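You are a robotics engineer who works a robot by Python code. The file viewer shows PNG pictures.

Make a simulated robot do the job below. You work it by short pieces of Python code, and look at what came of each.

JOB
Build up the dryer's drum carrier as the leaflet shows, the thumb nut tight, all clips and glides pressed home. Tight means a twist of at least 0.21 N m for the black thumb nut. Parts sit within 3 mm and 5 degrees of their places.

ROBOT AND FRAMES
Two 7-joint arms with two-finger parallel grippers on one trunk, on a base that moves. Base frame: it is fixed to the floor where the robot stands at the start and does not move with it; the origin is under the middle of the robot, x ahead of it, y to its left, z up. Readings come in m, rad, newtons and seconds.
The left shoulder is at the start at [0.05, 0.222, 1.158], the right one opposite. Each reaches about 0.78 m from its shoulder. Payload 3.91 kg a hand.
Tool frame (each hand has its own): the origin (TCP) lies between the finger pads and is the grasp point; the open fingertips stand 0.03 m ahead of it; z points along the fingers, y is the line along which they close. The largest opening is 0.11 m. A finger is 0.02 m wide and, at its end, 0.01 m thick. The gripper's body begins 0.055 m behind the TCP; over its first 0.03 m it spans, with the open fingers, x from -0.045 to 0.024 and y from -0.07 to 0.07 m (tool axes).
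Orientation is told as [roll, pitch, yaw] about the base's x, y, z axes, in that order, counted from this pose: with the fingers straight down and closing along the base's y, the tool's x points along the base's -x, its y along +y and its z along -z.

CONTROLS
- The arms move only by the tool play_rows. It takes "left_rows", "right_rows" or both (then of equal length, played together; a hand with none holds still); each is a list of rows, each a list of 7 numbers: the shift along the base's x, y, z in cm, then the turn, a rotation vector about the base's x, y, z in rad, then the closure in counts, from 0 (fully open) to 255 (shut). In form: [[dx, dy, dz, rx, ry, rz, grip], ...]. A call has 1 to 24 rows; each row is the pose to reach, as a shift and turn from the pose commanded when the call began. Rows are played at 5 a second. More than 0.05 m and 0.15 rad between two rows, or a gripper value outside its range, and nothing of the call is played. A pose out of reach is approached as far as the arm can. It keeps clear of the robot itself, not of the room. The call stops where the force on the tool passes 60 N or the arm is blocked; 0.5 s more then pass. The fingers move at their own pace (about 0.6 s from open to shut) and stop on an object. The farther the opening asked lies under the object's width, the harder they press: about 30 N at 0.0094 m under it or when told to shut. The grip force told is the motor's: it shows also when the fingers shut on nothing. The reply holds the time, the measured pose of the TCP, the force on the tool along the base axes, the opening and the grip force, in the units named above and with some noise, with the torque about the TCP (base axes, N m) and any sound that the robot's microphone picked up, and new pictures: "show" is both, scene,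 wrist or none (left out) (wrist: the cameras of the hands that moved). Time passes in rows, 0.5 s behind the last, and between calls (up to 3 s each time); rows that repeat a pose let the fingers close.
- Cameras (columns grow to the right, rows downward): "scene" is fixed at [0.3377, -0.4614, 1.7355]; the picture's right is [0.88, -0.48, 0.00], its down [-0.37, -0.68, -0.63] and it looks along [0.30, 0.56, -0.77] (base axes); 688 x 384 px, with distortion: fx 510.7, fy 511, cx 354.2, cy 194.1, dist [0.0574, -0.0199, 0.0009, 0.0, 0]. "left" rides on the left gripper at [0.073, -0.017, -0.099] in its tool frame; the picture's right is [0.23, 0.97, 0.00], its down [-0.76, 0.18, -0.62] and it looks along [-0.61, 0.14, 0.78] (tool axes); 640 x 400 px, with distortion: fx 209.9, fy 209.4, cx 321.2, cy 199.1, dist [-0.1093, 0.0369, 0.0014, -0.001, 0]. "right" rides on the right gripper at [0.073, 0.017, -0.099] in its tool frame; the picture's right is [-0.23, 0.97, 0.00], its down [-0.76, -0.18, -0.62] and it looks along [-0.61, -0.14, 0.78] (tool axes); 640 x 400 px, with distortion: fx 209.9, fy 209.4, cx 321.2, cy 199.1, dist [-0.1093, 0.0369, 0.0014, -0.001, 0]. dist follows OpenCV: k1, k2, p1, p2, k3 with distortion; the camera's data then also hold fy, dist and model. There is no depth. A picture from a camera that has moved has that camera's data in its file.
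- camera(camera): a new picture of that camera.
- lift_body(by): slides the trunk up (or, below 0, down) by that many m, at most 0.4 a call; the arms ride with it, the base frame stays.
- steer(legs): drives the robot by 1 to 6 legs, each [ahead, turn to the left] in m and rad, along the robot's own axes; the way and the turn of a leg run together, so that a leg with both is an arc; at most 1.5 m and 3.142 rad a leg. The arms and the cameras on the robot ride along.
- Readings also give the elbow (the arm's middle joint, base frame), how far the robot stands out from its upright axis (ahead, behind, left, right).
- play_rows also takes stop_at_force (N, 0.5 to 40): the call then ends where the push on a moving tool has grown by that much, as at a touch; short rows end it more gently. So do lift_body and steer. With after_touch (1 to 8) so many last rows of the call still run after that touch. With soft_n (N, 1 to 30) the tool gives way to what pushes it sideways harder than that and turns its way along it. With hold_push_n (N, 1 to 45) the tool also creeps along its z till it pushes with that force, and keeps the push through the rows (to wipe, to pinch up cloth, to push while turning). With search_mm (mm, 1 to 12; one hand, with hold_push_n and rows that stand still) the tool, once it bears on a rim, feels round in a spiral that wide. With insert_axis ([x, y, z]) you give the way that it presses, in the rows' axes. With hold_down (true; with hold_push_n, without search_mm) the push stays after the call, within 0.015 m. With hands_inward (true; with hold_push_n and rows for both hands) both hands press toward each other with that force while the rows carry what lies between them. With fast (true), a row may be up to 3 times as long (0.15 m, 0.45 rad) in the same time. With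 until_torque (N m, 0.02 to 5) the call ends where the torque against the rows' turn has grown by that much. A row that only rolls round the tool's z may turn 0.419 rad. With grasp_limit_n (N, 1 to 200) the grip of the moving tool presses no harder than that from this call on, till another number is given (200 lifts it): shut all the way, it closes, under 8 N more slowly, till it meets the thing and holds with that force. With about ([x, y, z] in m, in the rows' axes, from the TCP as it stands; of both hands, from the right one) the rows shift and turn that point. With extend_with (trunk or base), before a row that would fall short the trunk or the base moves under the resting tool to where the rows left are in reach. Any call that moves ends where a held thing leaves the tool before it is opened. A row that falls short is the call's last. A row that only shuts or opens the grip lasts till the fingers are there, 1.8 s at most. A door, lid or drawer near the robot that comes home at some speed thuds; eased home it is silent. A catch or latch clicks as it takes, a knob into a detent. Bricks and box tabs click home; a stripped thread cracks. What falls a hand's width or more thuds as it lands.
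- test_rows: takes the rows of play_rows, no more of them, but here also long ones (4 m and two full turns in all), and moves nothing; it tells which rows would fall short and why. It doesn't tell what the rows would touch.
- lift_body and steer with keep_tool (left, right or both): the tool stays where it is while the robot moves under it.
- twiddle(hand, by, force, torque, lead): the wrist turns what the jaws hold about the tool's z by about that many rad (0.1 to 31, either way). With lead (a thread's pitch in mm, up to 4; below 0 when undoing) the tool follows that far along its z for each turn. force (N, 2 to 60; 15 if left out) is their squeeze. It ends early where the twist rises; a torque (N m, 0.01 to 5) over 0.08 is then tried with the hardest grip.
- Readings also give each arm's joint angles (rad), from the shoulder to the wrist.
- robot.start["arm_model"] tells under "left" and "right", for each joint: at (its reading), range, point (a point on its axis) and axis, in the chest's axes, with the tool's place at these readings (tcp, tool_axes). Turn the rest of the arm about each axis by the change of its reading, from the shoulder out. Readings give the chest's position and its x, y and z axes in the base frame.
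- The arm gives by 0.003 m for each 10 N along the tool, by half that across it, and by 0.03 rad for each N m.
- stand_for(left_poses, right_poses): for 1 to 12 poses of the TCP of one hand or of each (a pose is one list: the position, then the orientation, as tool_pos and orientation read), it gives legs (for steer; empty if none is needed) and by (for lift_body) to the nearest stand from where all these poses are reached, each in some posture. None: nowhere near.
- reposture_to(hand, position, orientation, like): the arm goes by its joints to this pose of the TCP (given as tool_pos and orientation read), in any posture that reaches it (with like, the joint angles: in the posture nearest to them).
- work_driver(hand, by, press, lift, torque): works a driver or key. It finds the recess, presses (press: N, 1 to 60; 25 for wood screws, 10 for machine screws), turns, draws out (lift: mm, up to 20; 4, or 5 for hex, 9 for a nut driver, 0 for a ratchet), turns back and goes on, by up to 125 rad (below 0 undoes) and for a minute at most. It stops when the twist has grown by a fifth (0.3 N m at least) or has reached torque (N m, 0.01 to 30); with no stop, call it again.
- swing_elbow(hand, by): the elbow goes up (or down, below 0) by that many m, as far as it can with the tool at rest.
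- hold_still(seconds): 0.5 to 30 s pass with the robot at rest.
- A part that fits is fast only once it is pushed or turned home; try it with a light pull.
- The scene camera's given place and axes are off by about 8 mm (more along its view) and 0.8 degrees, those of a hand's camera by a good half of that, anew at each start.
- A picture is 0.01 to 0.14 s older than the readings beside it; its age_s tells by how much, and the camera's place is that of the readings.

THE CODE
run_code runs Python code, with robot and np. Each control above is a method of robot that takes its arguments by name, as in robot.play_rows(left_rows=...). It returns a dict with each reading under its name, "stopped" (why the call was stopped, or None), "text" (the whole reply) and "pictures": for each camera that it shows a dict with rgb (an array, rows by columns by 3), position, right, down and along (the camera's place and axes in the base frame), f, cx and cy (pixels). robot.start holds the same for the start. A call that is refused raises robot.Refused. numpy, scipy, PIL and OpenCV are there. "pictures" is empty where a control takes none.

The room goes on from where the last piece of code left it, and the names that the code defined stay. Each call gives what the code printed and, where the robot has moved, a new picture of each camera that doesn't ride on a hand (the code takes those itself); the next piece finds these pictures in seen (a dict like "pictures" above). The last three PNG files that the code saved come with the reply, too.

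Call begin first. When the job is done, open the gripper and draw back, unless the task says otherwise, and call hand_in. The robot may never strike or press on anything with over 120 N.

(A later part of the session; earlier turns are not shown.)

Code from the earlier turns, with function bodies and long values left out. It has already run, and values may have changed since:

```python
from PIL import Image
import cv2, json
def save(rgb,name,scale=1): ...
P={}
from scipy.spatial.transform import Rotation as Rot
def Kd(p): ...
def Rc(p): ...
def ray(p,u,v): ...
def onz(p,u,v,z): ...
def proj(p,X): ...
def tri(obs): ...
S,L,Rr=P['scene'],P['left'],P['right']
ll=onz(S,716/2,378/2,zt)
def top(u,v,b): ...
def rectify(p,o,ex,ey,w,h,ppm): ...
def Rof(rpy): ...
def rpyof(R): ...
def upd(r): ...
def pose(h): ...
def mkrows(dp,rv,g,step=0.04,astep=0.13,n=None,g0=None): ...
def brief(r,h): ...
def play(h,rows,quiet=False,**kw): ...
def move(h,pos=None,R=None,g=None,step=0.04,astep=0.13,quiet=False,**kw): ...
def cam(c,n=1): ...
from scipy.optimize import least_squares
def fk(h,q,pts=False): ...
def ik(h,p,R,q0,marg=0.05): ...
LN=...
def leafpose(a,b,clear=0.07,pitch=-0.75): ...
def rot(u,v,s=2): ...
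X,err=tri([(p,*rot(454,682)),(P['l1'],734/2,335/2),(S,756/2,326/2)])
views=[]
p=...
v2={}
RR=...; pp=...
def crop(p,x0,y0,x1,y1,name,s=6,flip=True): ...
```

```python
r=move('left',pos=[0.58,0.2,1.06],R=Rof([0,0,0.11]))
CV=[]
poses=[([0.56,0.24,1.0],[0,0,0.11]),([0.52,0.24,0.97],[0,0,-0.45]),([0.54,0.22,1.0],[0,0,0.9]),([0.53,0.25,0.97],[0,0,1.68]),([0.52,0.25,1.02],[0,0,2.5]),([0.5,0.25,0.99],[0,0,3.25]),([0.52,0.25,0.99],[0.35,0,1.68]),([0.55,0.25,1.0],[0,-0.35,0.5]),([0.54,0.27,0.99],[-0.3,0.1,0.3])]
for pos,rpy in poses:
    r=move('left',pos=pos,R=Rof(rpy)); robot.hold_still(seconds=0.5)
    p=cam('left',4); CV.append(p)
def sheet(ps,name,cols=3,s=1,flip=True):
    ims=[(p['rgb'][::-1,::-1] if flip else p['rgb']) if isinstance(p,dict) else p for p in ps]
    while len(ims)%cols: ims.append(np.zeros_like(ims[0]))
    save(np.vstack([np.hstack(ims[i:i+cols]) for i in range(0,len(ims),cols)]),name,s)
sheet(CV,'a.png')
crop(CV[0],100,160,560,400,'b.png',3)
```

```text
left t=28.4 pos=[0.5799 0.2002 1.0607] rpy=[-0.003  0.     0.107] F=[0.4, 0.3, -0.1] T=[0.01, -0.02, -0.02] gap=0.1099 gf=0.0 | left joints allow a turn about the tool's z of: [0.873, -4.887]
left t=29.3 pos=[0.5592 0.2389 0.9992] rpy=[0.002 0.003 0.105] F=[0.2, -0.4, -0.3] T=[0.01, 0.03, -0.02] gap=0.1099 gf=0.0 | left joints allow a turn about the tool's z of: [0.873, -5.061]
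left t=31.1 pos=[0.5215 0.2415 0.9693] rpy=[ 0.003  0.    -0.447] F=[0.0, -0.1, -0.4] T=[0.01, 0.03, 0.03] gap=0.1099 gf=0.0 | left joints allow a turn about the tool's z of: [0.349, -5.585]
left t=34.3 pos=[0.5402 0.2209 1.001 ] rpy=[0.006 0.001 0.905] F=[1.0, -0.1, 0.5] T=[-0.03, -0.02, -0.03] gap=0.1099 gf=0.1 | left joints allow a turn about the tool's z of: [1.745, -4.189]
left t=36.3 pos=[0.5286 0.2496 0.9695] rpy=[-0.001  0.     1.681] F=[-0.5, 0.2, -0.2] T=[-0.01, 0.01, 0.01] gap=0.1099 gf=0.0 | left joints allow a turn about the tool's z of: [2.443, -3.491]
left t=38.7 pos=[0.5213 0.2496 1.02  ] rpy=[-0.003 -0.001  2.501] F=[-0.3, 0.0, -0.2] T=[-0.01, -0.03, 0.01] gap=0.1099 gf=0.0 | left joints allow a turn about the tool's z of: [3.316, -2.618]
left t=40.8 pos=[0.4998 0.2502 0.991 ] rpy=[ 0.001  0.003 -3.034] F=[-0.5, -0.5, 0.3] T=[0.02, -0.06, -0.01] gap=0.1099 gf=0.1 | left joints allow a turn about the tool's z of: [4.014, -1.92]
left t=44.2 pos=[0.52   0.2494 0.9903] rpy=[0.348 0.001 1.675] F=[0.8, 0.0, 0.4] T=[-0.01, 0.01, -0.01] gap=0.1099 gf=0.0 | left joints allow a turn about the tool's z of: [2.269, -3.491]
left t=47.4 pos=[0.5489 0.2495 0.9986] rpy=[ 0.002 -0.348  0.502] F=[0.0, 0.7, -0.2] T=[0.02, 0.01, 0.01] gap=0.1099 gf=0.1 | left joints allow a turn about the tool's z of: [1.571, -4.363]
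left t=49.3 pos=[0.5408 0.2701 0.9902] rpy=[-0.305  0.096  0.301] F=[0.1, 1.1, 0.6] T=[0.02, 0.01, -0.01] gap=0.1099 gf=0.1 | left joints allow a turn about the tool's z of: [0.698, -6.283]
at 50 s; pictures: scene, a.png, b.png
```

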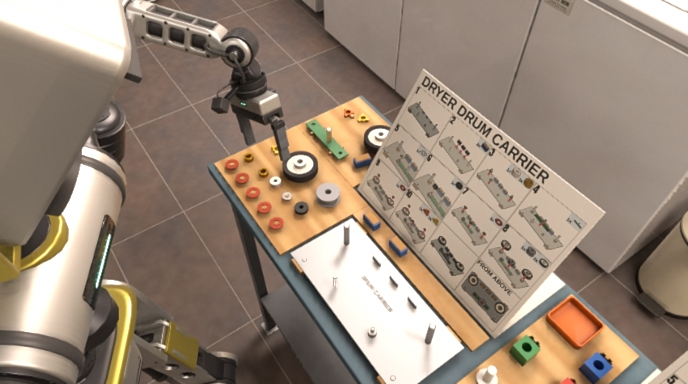

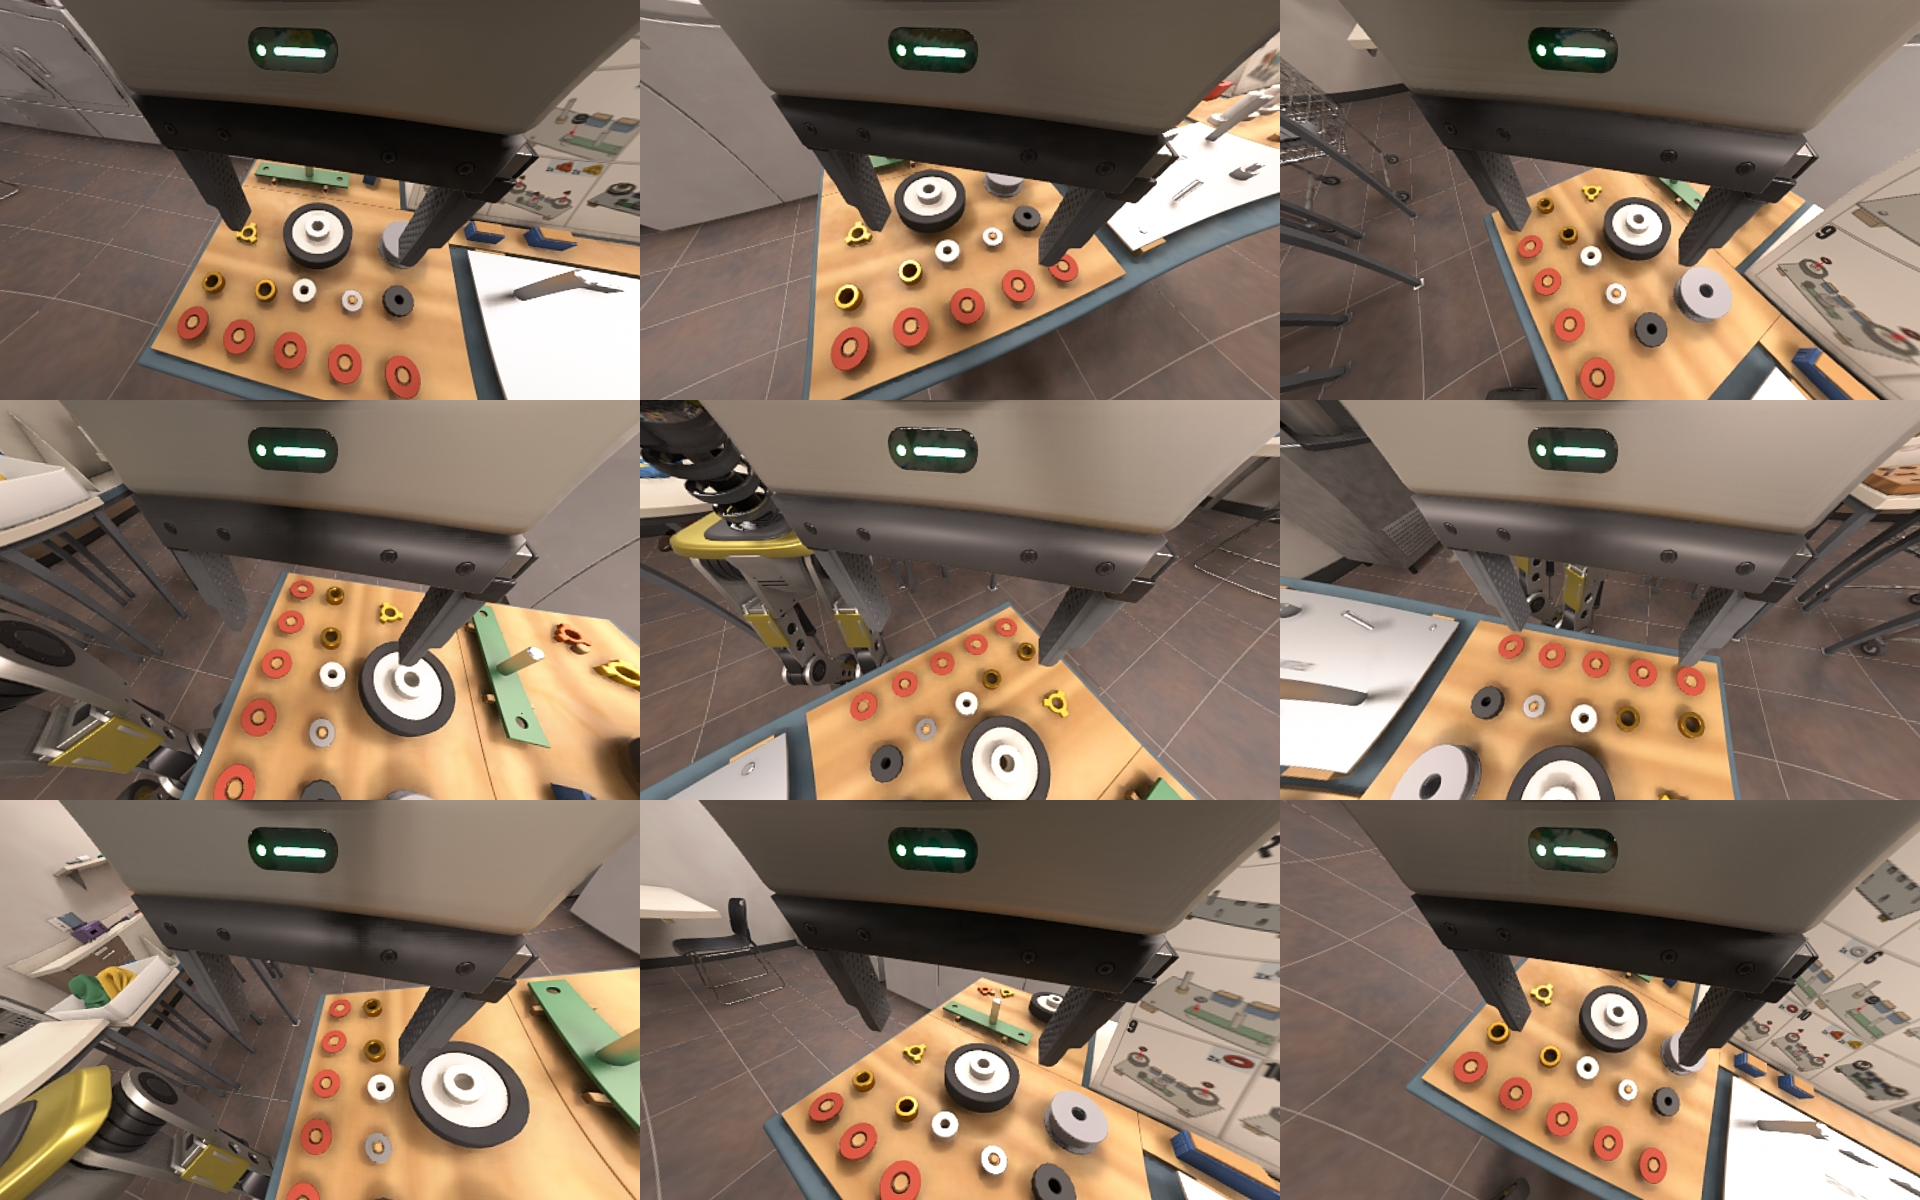

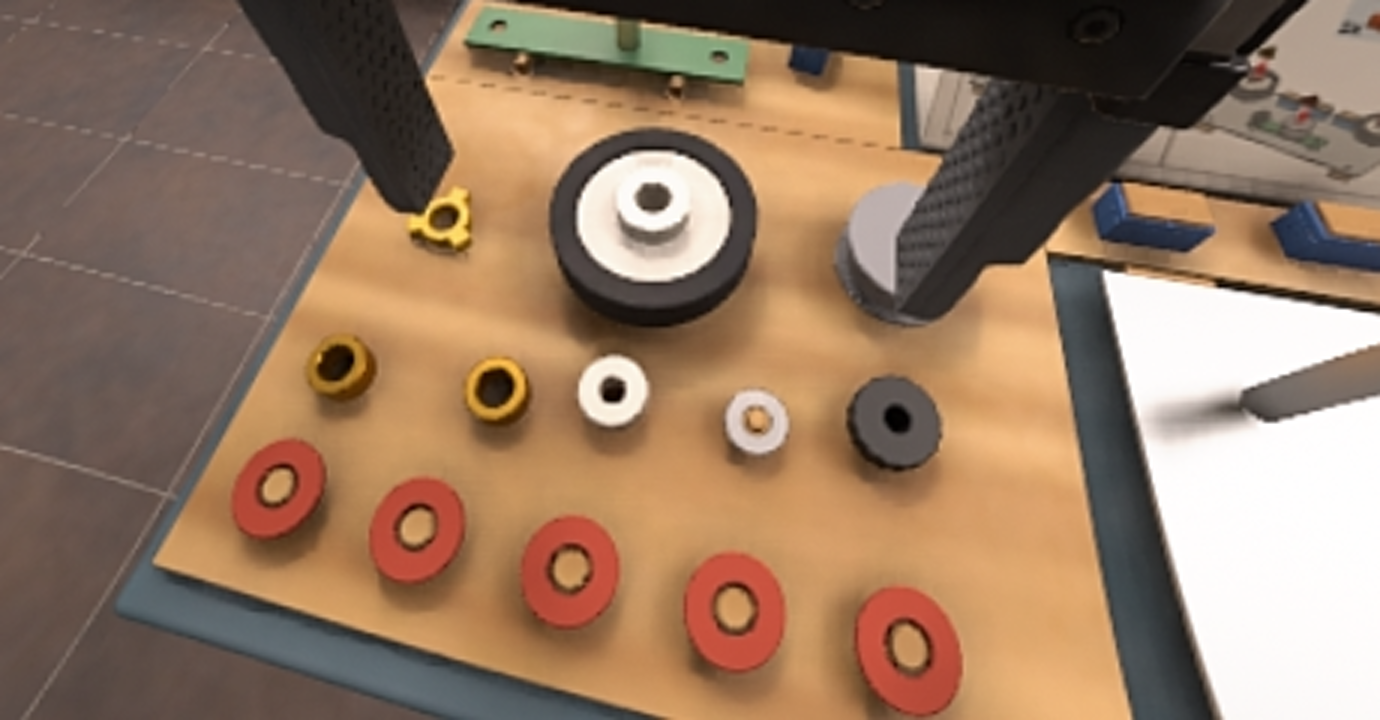

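```python
CAL={'left':np.zeros(6),'right':np.zeros(6)}
def corr(p,c):
    q=dict(p);R=Rc(p).T
    q['position']=np.array(p['position'])+R@c[:3]
    R2=R@Rot.from_rotvec(c[3:6]).as_matrix()
    q['right'],q['down'],q['along']=R2[:,0],R2[:,1],R2[:,2]
    return q
def topview(p,c,half=0.03,ppm=5000):
    # image x = -y, image y = -x (as seen by the robot)
    o=np.array([c[0]+half,c[1]+half,c[2]])
    return rectify(p,o,np.array([0,-1.,0]),np.array([-1.,0,0]),2*half+1e-9,2*half+1e-9,ppm),(lambda u,v:o+np.array([-v/ppm,-u/ppm,0]))
def fitcirc(pts):
    A=np.c_[2*pts,np.ones(len(pts))];s=np.linalg.lstsq(A,(pts**2).sum(1),rcond=None)[0]
    c=s[:2];r=np.sqrt(s[2]+c@c);return c,r,np.std(np.linalg.norm(pts-c,axis=1))
def flipuv(u,v): return 639-u,399-v
init={}
for n,a,b in [('r1',(192,322),(849-640,348)),('r2',(239,336),(910-640,326)),('r3',(290,350),(967-640,306)),('r4',(344,363),(1018-640,285)),('r5',(402,376),(1063-640,268))]:
    pass
W0={'r1':[(0,192,322),(1,209,348),(3,301,189),(5,411,280)],'r2':[(0,239,336),(1,270,326),(3,291,222),(5,363,272)],'r3':[(0,290,350),(1,327,306),(3,276,263),(5,316,263)],'r4':[(0,344,363),(1,378,285),(3,259,317),(5,272,254)],'r5':[(0,402,376),(1,423,268),(3,235,385),(5,231,246)],
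'ws':[(0,304,290),(1,307,250),(3,332,275),(5,304,318)],'sw':[(0,352,300),(1,352,236),(3,322,332),(5,253,306)],'nut':[(0,398,300),(1,387,216),(5,207,302)],'b1':[(0,213,281),(1,208,295),(3,335,194),(5,411,324)],'b2':[(0,265,289),(1,270,270),(3,331,237),(5,348,318)]}
for n,o in W0.items():
    X,err=tri([(CV[i],*flipuv(u,v)) for i,u,v in o]);init[n]=X;print(n,X,err)
from scipy import ndimage as ndi
def detect(p,c,kind,half=0.024,ppm=5000):
    im,f=topview(p,c,half,ppm);im=im.astype(float)
    R_,G_,B_=im[...,0],im[...,1],im[...,2]
    if kind=='red': m=(G_/(R_+1)<0.52)&(R_>70)
    elif kind=='white': m=(B_/(R_+1)>0.78)&(B_>110)
    m=ndi.binary_fill_holes(ndi.binary_closing(m,iterations=3));m=ndi.binary_opening(m,iterations=3)
    lab,n=ndi.label(m);k=lab[lab.shape[0]//2,lab.shape[1]//2]
    if k==0: return None
    cs,_=cv2.findContours((lab==k).astype(np.uint8),cv2.RETR_EXTERNAL,cv2.CHAIN_APPROX_NONE)
    pts=max(cs,key=len)[:,0,:].astype(float);cc,r,sd=fitcirc(pts)
    return f(*cc),r/ppm,sd/ppm
OBS=[]
for i,p in enumerate(CV):
    for n in ['r1','r2','r3','r4','r5','sw']:
        d=detect(p,init[n],'red' if n[0]=='r' else 'white')
        if d is None: continue
        ok=d[2]<0.0003
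        print(i,n,d[0],round(d[1],4),round(d[2],5),ok)
        if ok: OBS.append((i,n,proj(p,d[0])[0]))
```

```text
r1 [0.4713 0.3464 0.857 ] [0.0016, 0.0017, 0.0007, 0.0014]
r2 [0.479  0.2932 0.8571] [0.0021, 0.0018, 0.0011, 0.0016]
r3 [0.4856 0.2401 0.8585] [0.0017, 0.0018, 0.0007, 0.0014]
r4 [0.4929 0.1879 0.8592] [0.0021, 0.0024, 0.0013, 0.0015]
r5 [0.4991 0.1355 0.8582] [0.0014, 0.0024, 0.0015, 0.0018]
ws [0.5441 0.2478 0.8593] [0.0024, 0.0023, 0.0007, 0.0018]
sw [0.5509 0.1954 0.8587] [0.0023, 0.0018, 0.001, 0.0011]
nut [0.5651 0.1482 0.8619] [0.0021, 0.0026, 0.0021]
b1 [0.5167 0.3499 0.8593] [0.0024, 0.0017, 0.0009, 0.0012]
b2 [0.5302 0.2888 0.8591] [0.0023, 0.0023, 0.0008, 0.0019]
0 r1 [0.4698 0.3453 0.857 ] 0.0159 0.00018 True
0 r2 [0.4768 0.293  0.8571] 0.0158 0.00013 True
0 r3 [0.4839 0.2403 0.8585] 0.0156 0.00013 True
0 r4 [0.4909 0.188  0.8592] 0.0156 0.00015 True
0 r5 [0.498  0.1355 0.8582] 0.0157 0.00016 True
0 sw [0.5484 0.1955 0.8587] 0.0107 0.00012 True
1 r1 [0.4731 0.3451 0.857 ] 0.0161 0.00016 True
1 r2 [0.4802 0.2917 0.8571] 0.016 0.00016 True
1 r3 [0.487  0.2387 0.8585] 0.0159 0.00017 True
1 r4 [0.494  0.1859 0.8592] 0.0157 0.00019 True
1 sw [0.5522 0.1935 0.8587] 0.0112 0.00023 True
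2 r2 [0.4794 0.2949 0.8571] 0.0156 0.00017 True
2 r3 [0.4864 0.2421 0.8585] 0.0155 0.00016 True
2 r4 [0.4934 0.19   0.8592] 0.0154 0.00013 True
2 r5 [0.5003 0.1378 0.8582] 0.0156 0.00011 True
2 sw [0.5513 0.1977 0.8587] 0.0109 0.00012 True
3 r1 [0.472  0.3461 0.857 ] 0.0159 0.00028 True
3 r2 [0.4789 0.2937 0.8571] 0.0158 0.00018 True
3 r3 [0.4862 0.2406 0.8585] 0.0157 0.00013 True
3 r4 [0.4932 0.1882 0.8592] 0.0158 0.00014 True
3 sw [0.5514 0.1958 0.8587] 0.0107 0.0001 True
4 r1 [0.4723 0.3458 0.857 ] 0.0154 0.00022 True
4 r2 [0.4791 0.2935 0.8571] 0.0154 0.00019 True
4 r3 [0.4863 0.2409 0.8585] 0.0154 0.00018 True
4 r4 [0.4935 0.1888 0.8592] 0.0154 0.00016 True
4 r5 [0.4999 0.1364 0.8582] 0.0155 0.00015 True
4 sw [0.5508 0.1962 0.8587] 0.0103 0.00013 True
5 r1 [0.4714 0.3468 0.857 ] 0.0158 0.00022 True
5 r2 [0.4784 0.2939 0.8571] 0.0157 0.00021 True
5 r3 [0.4862 0.2415 0.8585] 0.0155 0.00019 True
5 r4 [0.4936 0.1894 0.8592] 0.0154 0.00018 True
5 r5 [0.5002 0.1367 0.8582] 0.0156 0.00017 True
5 sw [0.5511 0.1967 0.8587] 0.0107 0.00016 True
6 r1 [0.4697 0.346  0.857 ] 0.0157 0.00037 False
6 r2 [0.4763 0.2937 0.8571] 0.0157 0.00018 True
6 r3 [0.4838 0.2408 0.8585] 0.0156 0.00015 True
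6 r4 [0.4909 0.1887 0.8592] 0.0157 0.00014 True
6 sw [0.5486 0.1963 0.8587] 0.0106 0.00011 True
7 r1 [0.475  0.3475 0.857 ] 0.0161 0.0002 True
7 r2 [0.482  0.295  0.8571] 0.0159 0.00015 True
7 r3 [0.4899 0.2429 0.8585] 0.0149 0.0013 False
7 sw [0.5542 0.1969 0.8587] 0.0113 0.00016 True
8 r1 [0.4712 0.3396 0.857 ] 0.0158 0.00012 True
8 r2 [0.4782 0.2869 0.8571] 0.0157 0.00017 True
8 r3 [0.4852 0.2341 0.8585] 0.0156 0.00018 True
8 r4 [0.4922 0.1818 0.8592] 0.0157 0.00022 True
8 r5 [0.4993 0.1286 0.8582] 0.0159 0.00026 True
8 sw [0.5502 0.1891 0.8587] 0.0112 0.00015 True
at 50 s; pictures: none, as the robot has not moved
```

```python
names=['r1','r2','r3','r4','r5','sw']
def ba(OBS,views,names,init,extra=False,verbose=True):
    x0=np.r_[np.zeros(6),np.concatenate([init[n] for n in names]),np.zeros(3 if extra else 0)]
    def f(x):
        res=[];cv={}
        for i,n,uv in OBS:
            if i not in cv:
                q=corr(views[i],x[:6])
                if extra: q['f']=q['f']*(1+x[-3]);q['fy']=q['fy']*(1+x[-3]);q['cx']=q['cx']+x[-2];q['cy']=q['cy']+x[-1]
                cv[i]=q
            j=names.index(n);res.append(proj(cv[i],x[6+3*j:9+3*j])[0]-uv)
        return np.r_[np.concatenate(res),x[:3]/0.005*0.3,x[3:6]/0.008*0.3]
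    s=least_squares(f,x0,x_scale=0.001)
    if verbose:
        print('cal',s.x[:6],'rms',np.sqrt(np.mean(s.fun[:-6]**2)), s.x[-3:] if extra else '')
        J=s.jac;C=np.linalg.inv(J.T@J)*np.mean(s.fun[:-6]**2);print('sd',np.sqrt(np.diag(C))[:9])
        for j,n in enumerate(names): print(n,s.x[6+3*j:9+3*j])
    return s
s=ba(OBS,CV,names,init)
res=s.fun[:-6].reshape(-1,2)
for i in range(9): print(i,res[[k for k,o in enumerate(OBS) if o[0]==i]].mean(0),res[[k for k,o in enumerate(OBS) if o[0]==i]].std(0))
s2=ba(OBS,CV,names,init,extra=True)
```

```text
cal [ 0.0018  0.0047 -0.0004 -0.0055 -0.0014 -0.002 ] rms 0.45986480966119325 
sd [0.0007 0.0007 0.0006 0.003  0.003  0.0023 0.0004 0.0005 0.0008]
r1 [0.4753 0.3378 0.8782]
r2 [0.4819 0.2892 0.8783]
r3 [0.4883 0.2405 0.878 ]
r4 [0.495  0.1919 0.8783]
r5 [0.5014 0.1435 0.8787]
sw [0.5488 0.199  0.8786]
0 [-0.5163  0.0521] [0.1478 0.1439]
1 [ 0.2572 -0.4919] [0.0654 0.1402]
2 [ 0.2938 -0.3307] [0.0735 0.13  ]
3 [-0.1967  0.9465] [0.0764 0.0468]
4 [-0.4255 -0.2824] [0.3325 0.1214]
5 [ 0.4997 -0.1231] [0.1478 0.1878]
6 [ 0.6277 -0.1205] [0.0299 0.1392]
7 [ 0.2012 -0.4482] [0.2734 0.1861]
8 [-0.378   0.5917] [0.1503 0.0464]
cal [ 0.0016  0.0045 -0.0007  0.0003  0.0003 -0.002 ] rms 0.45415345174925936 [ 0.0052  0.192  -1.3558]
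sd [0.0008 0.001  0.0023 0.0069 0.0045 0.0023 0.0004 0.0005 0.0009]
r1 [0.4752 0.3377 0.8781]
r2 [0.4819 0.2891 0.8782]
r3 [0.4883 0.2405 0.878 ]
r4 [0.495  0.1919 0.8782]
r5 [0.5013 0.1433 0.8784]
sw [0.5488 0.199  0.8785]
at 50 s; pictures: none, as the robot has not moved
```

```python
CAL['left']=s.x[:6].copy()
PV=[]
r=move('left',pos=[0.55,0.2,1.03],R=Rof([0,0,0.11]),quiet=True)
poses=[([0.62,0.04,1.0],[0,0,0.11]),([0.63,-0.07,1.0],[0,0,0.11]),([0.64,-0.19,1.0],[0,0,0.11]),([0.57,-0.14,1.0],[0,0,0.11]),([0.57,-0.13,1.0],[0,0,1.68]),([0.57,-0.03,1.0],[0,0,1.68]),([0.57,0.08,1.0],[0,0,1.68]),([0.55,-0.03,1.0],[0,0,-0.8]),([0.58,-0.15,1.0],[0,0,-1.0])]
for pos,rpy in poses:
    r=move('left',pos=pos,R=Rof(rpy)); robot.hold_still(seconds=0.5)
    p=cam('left',4); PV.append(p)
sheet(PV,'a.png')
crop(PV[0],100,160,560,400,'b.png',3)
crop(PV[5],100,160,560,400,'c.png',3)
```

```text
left t=52.4 pos=[0.6176 0.0393 1.0002] rpy=[0.003 0.    0.114] F=[0.4, -0.7, -0.8] T=[0.01, -0.01, -0.01] gap=0.1099 gf=0.0 | left joints allow a turn about the tool's z of: [1.222, -4.712]
left t=53.9 pos=[ 0.6307 -0.072   1.0004] rpy=[0.005 0.    0.112] F=[0.1, 0.9, -0.6] T=[0.0, 0.03, 0.05] gap=0.1099 gf=0.2 | left joints allow a turn about the tool's z of: [1.222, -4.712]
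left t=55.4 pos=[ 0.6402 -0.1883  0.9987] rpy=[-0.005  0.002  0.101] F=[-0.5, -0.3, 0.6] T=[-0.02, -0.03, 0.02] gap=0.1099 gf=0.1 | left joints allow a turn about the tool's z of: [1.222, -4.887]
left t=56.9 pos=[ 0.5708 -0.14    0.999 ] rpy=[ 0.001 -0.004  0.112] F=[0.8, -0.6, 0.6] T=[0.01, -0.01, 0.01] gap=0.1099 gf=0.1 | left joints allow a turn about the tool's z of: [1.571, -4.538]
left t=60.3 pos=[ 0.57   -0.1292  1.0014] rpy=[0.002 0.001 1.684] F=[-0.6, 0.3, -0.1] T=[0.0, -0.02, 0.0] gap=0.1099 gf=0.0 | left joints allow a turn about the tool's z of: [3.142, -2.967]
left t=61.9 pos=[ 0.5705 -0.0303  1.    ] rpy=[-0.002  0.002  1.679] F=[-0.1, 1.1, -0.7] T=[-0.01, 0.03, 0.03] gap=0.1099 gf=0.1 | left joints allow a turn about the tool's z of: [2.967, -2.967]
left t=63.4 pos=[0.5682 0.0806 0.9996] rpy=[-0.004  0.001  1.677] F=[-0.3, 0.9, 0.3] T=[0.0, -0.02, -0.01] gap=0.1099 gf=0.0 | left joints allow a turn about the tool's z of: [2.967, -2.967]
left t=68.2 pos=[ 0.5524 -0.0304  1.0015] rpy=[ 0.003 -0.002 -0.804] F=[-0.6, 0.5, 0.6] T=[0.01, 0.02, 0.0] gap=0.1099 gf=0.0 | left joints allow a turn about the tool's z of: [0.698, -5.236]
left t=70.0 pos=[ 0.5773 -0.1499  1.0015] rpy=[-0.001  0.006 -0.997] F=[0.2, 0.0, 0.3] T=[0.03, 0.03, -0.01] gap=0.1099 gf=0.2 | left joints allow a turn about the tool's z of: [0.349, -5.585]
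at 70 s; pictures: scene, a.png, b.png, c.png
```

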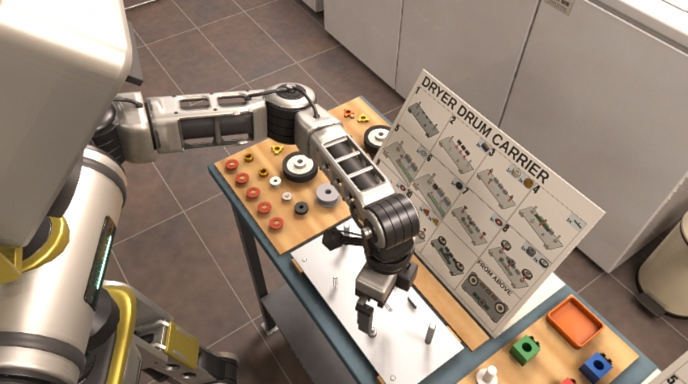

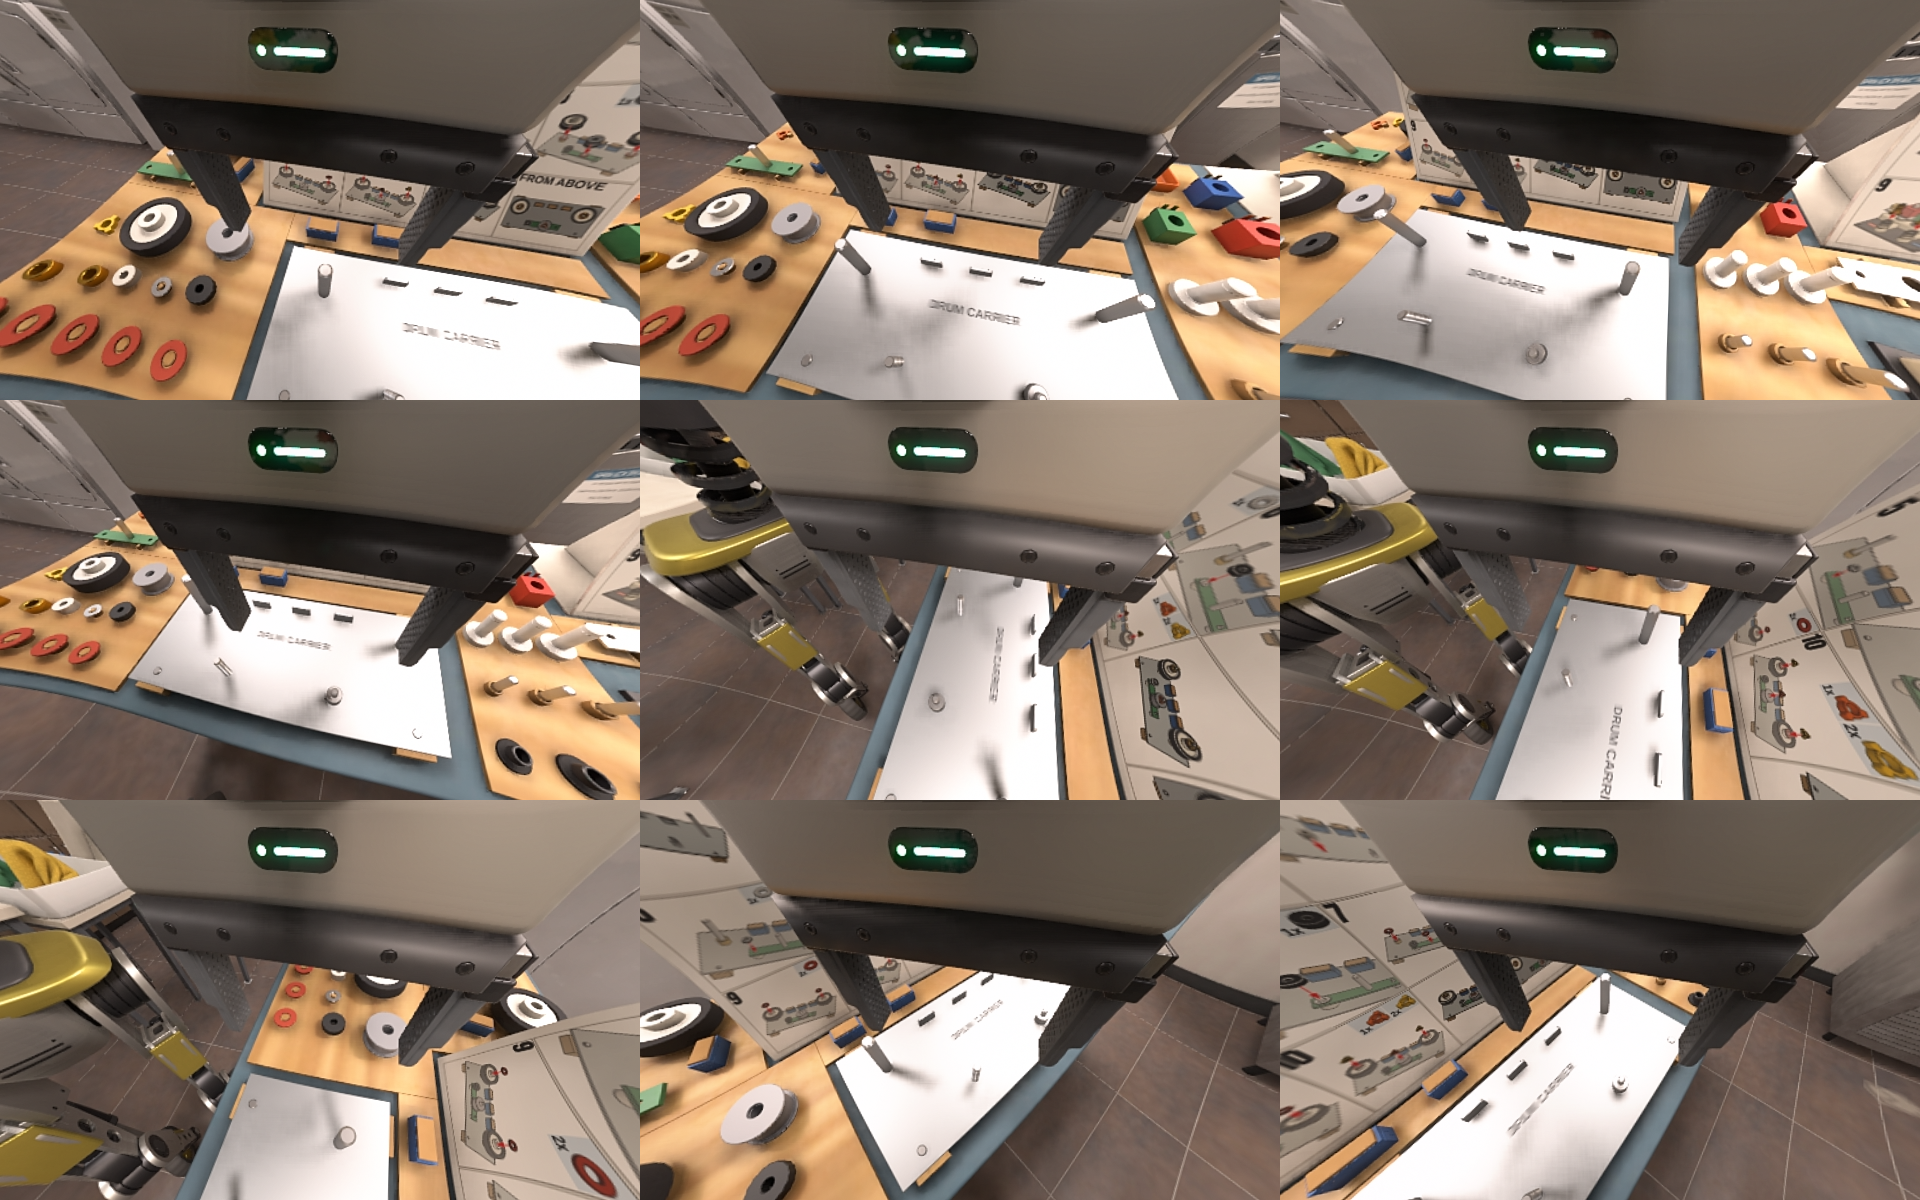

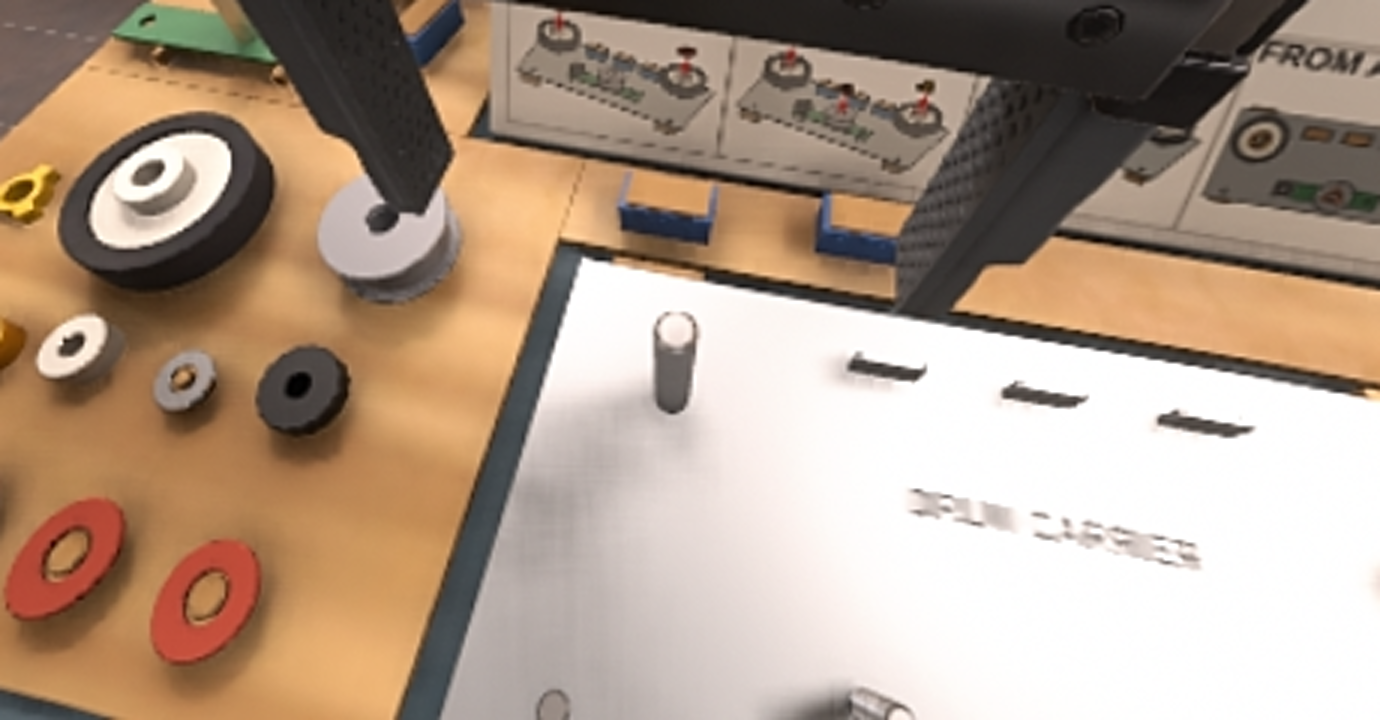

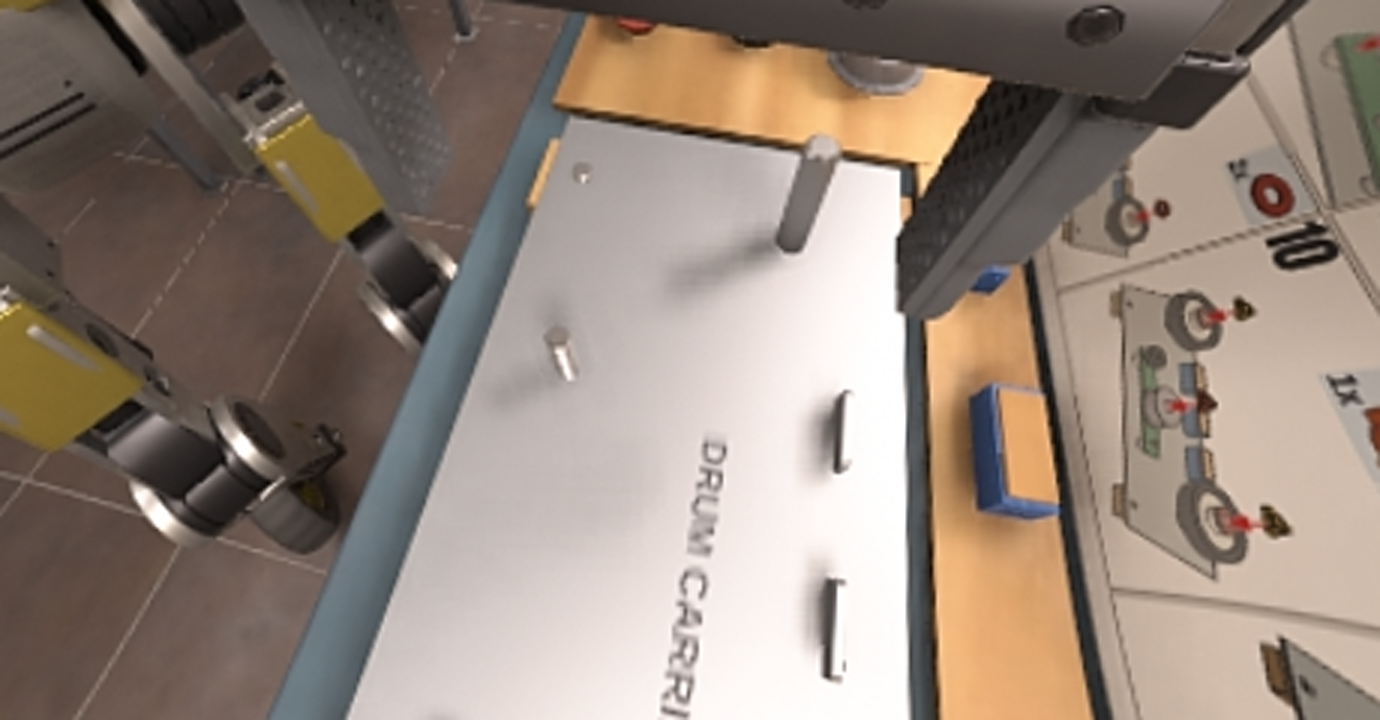

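```python
for i in range(4):
    r=robot.camera(camera='left');p=r['pictures']['left'];print(p['position'],p['along'],p['right'],p['age_s'],p['rgb'][300,300],r.get('time'))
for i in range(3):
    r=upd(robot.hold_still(seconds=0.5));print(r['left_tool_pos'],r['left_orientation'],r['robot x, y, heading'],r['chest position'])
    p=robot.camera(camera='left')['pictures']['left'];print(p['position'],p['along'],p['right'],p['age_s'],p['rgb'][300,300])
F={'pinLt':[(0,325,270),(1,201,244),(2,101,214),(5,374,210),(6,346,335),(7,228,242)],
'pinLb':[(0,324,293),(5,364,239),(7,244,268),(1,226,272)],
'pinRt':[(1,507,302),(2,351,268),(8,325,177)],
'pinRb':[(1,461,317),(2,345,291),(8,324,210)],
'studt':[(2,122,316),(3,218,261),(4,320,198),(5,285,273),(7,335,278)],
'studb':[(2,148,320),(3,229,272),(4,320,212),(5,290,284),(7,337,271)],
'pin2t':[(2,256,353),(3,336,292),(4,295,301),(7,404,216),(8,342,282)],
'cFL':[(0,294,246),(1,205,230),(2,141,208),(5,401,216),(6,390,302),(7,192,265)],
'cNL':[(1,128,373),(2,10,341),(3,131,277),(5,290,199),(6,250,276),(7,262,390)],
'cFR':[(1,486,274),(2,388,257)],
'tab1':[(0,395,280),(1,291,260),(2,197,235),(3,262,203),(5,382,304),(8,196,310)],
'tab2':[(0,448,290),(1,340,270),(2,238,244),(3,301,209),(5,380,370),(8,238,270)],
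'tab3':[(0,502,299),(1,392,280),(2,283,254),(3,343,216),(8,273,235)],
}
PVc=[corr(p,CAL['left']) for p in PV]
for n,o in F.items():
    X,err=tri([(PVc[i],*flipuv(u,v)) for i,u,v in o]);init[n]=X;print(n,X,err)
```

```text
[ 0.5245 -0.0981  1.0983] [ 0.4466 -0.4305 -0.7843] [ 0.6932  0.7208 -0.001 ] 0.036 [96 81 68] None
[ 0.5245 -0.0981  1.0983] [ 0.4466 -0.4305 -0.7843] [ 0.6932  0.7208 -0.001 ] 0.036 [108  92  79] None
[ 0.5245 -0.0981  1.0983] [ 0.4466 -0.4305 -0.7843] [ 0.6932  0.7208 -0.001 ] 0.036 [100  84  71] None
[ 0.5245 -0.0981  1.0983] [ 0.4466 -0.4305 -0.7843] [ 0.6932  0.7208 -0.001 ] 0.036 [99 84 71] None
[0.5771, -0.1496, 1.0014] [-0.002, 0.004, -0.995] [0.1353, -0.0002, -0.404] [0.131, 0.0001, 1.1992]
[ 0.5244 -0.0981  1.0982] [ 0.4464 -0.4304 -0.7845] [ 0.6931  0.7209 -0.0012] 0.045 [97 81 69]
[0.5771, -0.1495, 1.0014] [-0.002, 0.004, -0.995] [0.1353, -0.0002, -0.404] [0.131, 0.0001, 1.1992]
[ 0.5245 -0.098   1.0982] [ 0.4464 -0.4303 -0.7846] [ 0.693   0.721  -0.0011] 0.02 [103  87  74]
[0.5771, -0.1495, 1.0015] [-0.002, 0.004, -0.995] [0.1353, -0.0002, -0.404] [0.131, 0.0001, 1.1992]
[ 0.5245 -0.098   1.0983] [ 0.4465 -0.4303 -0.7845] [ 0.693   0.721  -0.0011] 0.03 [83 70 60]
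pinLt [0.6057 0.0304 0.9378] [0.0018, 0.0005, 0.0013, 0.0006, 0.0017, 0.0006]
pinLb [0.6059 0.031  0.8766] [0.001, 0.002, 0.002, 0.0031]
pinRt [ 0.6378 -0.2163  0.9409] [0.0004, 0.0007, 0.0003]
pinRb [ 0.6391 -0.2189  0.8751] [0.0005, 0.0012, 0.001]
studt [ 0.5412 -0.0426  0.9024] [0.0006, 0.0052, 0.002, 0.0016, 0.0038]
studb [ 0.5447 -0.0504  0.8849] [0.0021, 0.0006, 0.0026, 0.0029, 0.0021]
pin2t [ 0.5578 -0.1617  0.8909] [0.0013, 0.0042, 0.0027, 0.0023, 0.0007]
cFL [0.6457 0.084  0.8721] [0.0025, 0.0055, 0.0036, 0.0027, 0.002, 0.0017]
cNL [0.497  0.0593 0.8734] [0.0011, 0.0037, 0.0019, 0.0025, 0.0023, 0.0019]
cFR [ 0.7012 -0.2597  0.8593] [0.0024, 0.0024]
tab1 [ 0.6388 -0.0369  0.8827] [0.0016, 0.0012, 0.0015, 0.0013, 0.0007, 0.0025]
tab2 [ 0.6454 -0.0908  0.8843] [0.001, 0.001, 0.0011, 0.0016, 0.0008, 0.0027]
tab3 [ 0.652  -0.1444  0.8856] [0.0015, 0.0007, 0.0015, 0.0016, 0.0015]
at 72 s; pictures: scene
```

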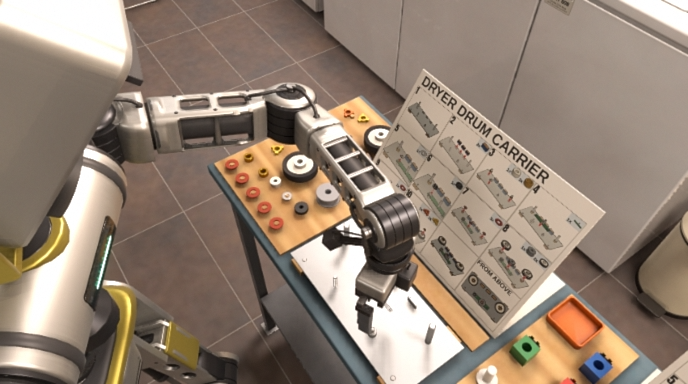

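```python
def toolcam(h,p=None,cal=None):
    # camera in the tool frame (corrected)
    q=dict(TC[h]); 
    if p is not None: q['rgb']=p['rgb']
    return corr(q,CAL[h] if cal is None else cal)
TC={}
def gettc(h):
    acc=[]
    for i in range(4):
        r=upd(robot.hold_still(seconds=0.5));p=robot.camera(camera=h)['pictures'][h];t,R=pose(h)
        acc.append(np.vstack([R.T@(p['position']-t),Rc(p)@R]))
    a=np.mean(acc,0);q=dict(p);q['position']=a[0];U,_,Vt=np.linalg.svd(a[1:]);a=U@Vt
    q['right'],q['down'],q['along']=a;return q
TC['left']=gettc('left');TC['right']=gettc('right')
for h in TC: print({k:TC[h][k] for k in ['position','right','down','along']})
def overlay(p,polys,box,s=6,name=None,pts=(),col=(0,255,255)):
    # box in flipped picture coordinates
    x0,y0,x1,y1=box;im=p['rgb'][::-1,::-1];H,W=im.shape[:2]
    M=np.array([[s,0,-(x0)*s+(s-1)/2],[0,s,-(y0)*s+(s-1)/2]],float)
    im=cv2.warpAffine(np.ascontiguousarray(im),M,(int((x1-x0)*s),int((y1-y0)*s)),flags=cv2.INTER_CUBIC)
    def T(X):
        uv=proj(p,X);uv=np.c_[W-1-uv[:,0],H-1-uv[:,1]];return uv@M[:,:2].T+M[:,2]
    for k,pl in enumerate(polys):
        c=col if isinstance(col,tuple) else col[k]
        cv2.polylines(im,[np.round(T(pl)*16).astype(np.int32)],False,c,1,cv2.LINE_AA,4)
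    for X in pts:
        u,v=T(X)[0];cv2.drawMarker(im,(int(round(u)),int(round(v))),(255,0,255),cv2.MARKER_CROSS,12,1)
    if name: Image.fromarray(im).save(name)
    return im
def fingers(gap):
    out=[]
    for sg in (-1,1):
        y=sg*gap/2
        out.append(np.array([[0.01,y,0.0],[0.01,y,0.03],[-0.01,y,0.03],[-0.01,y,0.0]]))
        out.append(np.array([[0.01,y,0.03],[0.01,y+sg*0.01,0.03],[0.01,y+sg*0.01,0.02]]))
    return out
r=move('left',pos=[0.57,-0.10,0.98],R=Rof([0,0,0.11]))
FV=[]
ims=[]
for g in [0,128,200,250]:
    r=play('left',[[0,0,0,0,0,0,g]]*2);p=cam('left',4);FV.append((r['left_finger_gap'],p))
    ims.append(overlay(toolcam('left',p),fingers(r['left_finger_gap']),(200,190,440,290),s=5))
Image.fromarray(np.vstack(ims[:2])).save('a.png');Image.fromarray(np.vstack(ims[2:])).save('b.png')
```

```text
{'position': array([ 0.0723, -0.0164, -0.0964]), 'right': array([0.2273, 0.9738, 0.0001]), 'down': array([-0.7613,  0.1778, -0.6235]), 'along': array([-0.6072,  0.1417,  0.7818])}
{'position': array([ 0.0727,  0.0168, -0.0998]), 'right': array([-0.2285,  0.9735, -0.0002]), 'down': array([-0.7602, -0.1786, -0.6246]), 'along': array([-0.6081, -0.1425,  0.7809])}
left t=78.2 pos=[ 0.5717 -0.1007  0.9799] rpy=[ 0.001 -0.005  0.108] F=[-0.7, 1.0, 0.4] T=[-0.03, 0.04, -0.02] gap=0.1099 gf=0.1 | left joints allow a turn about the tool's z of: [1.571, -4.538]
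left t=78.6 pos=[ 0.5716 -0.1018  0.9789] rpy=[ 0.001 -0.005  0.108] F=[1.0, -0.3, 0.0] T=[0.0, 0.0, -0.01] gap=0.1099 gf=0.1 meanF=[0.01, 0.09, -0.3] | left joints allow a turn about the tool's z of: [1.571, -4.538]
left t=79.6 pos=[ 0.5716 -0.1017  0.9789] rpy=[ 0.001 -0.005  0.108] F=[0.3, -0.2, 0.6] T=[-0.04, 0.01, -0.02] gap=0.055 gf=0.2 meanF=[0.23, -0.04, -0.18] | left joints allow a turn about the tool's z of: [1.571, -4.538]
left t=80.4 pos=[ 0.5716 -0.1017  0.9789] rpy=[ 0.001 -0.005  0.108] F=[0.6, 0.3, 0.0] T=[-0.02, -0.02, -0.01] gap=0.0239 gf=0.0 meanF=[0.39, 0.29, 0.0] | left joints allow a turn about the tool's z of: [1.571, -4.538]
left t=81.2 pos=[ 0.5716 -0.1017  0.9789] rpy=[ 0.001 -0.005  0.108] F=[-0.4, -0.1, -0.2] T=[0.0, 0.0, -0.02] gap=0.0015 gf=0.1 meanF=[0.05, -0.04, 0.15] | left joints allow a turn about the tool's z of: [1.571, -4.538]
at 81 s; pictures: scene, a.png, b.png
```

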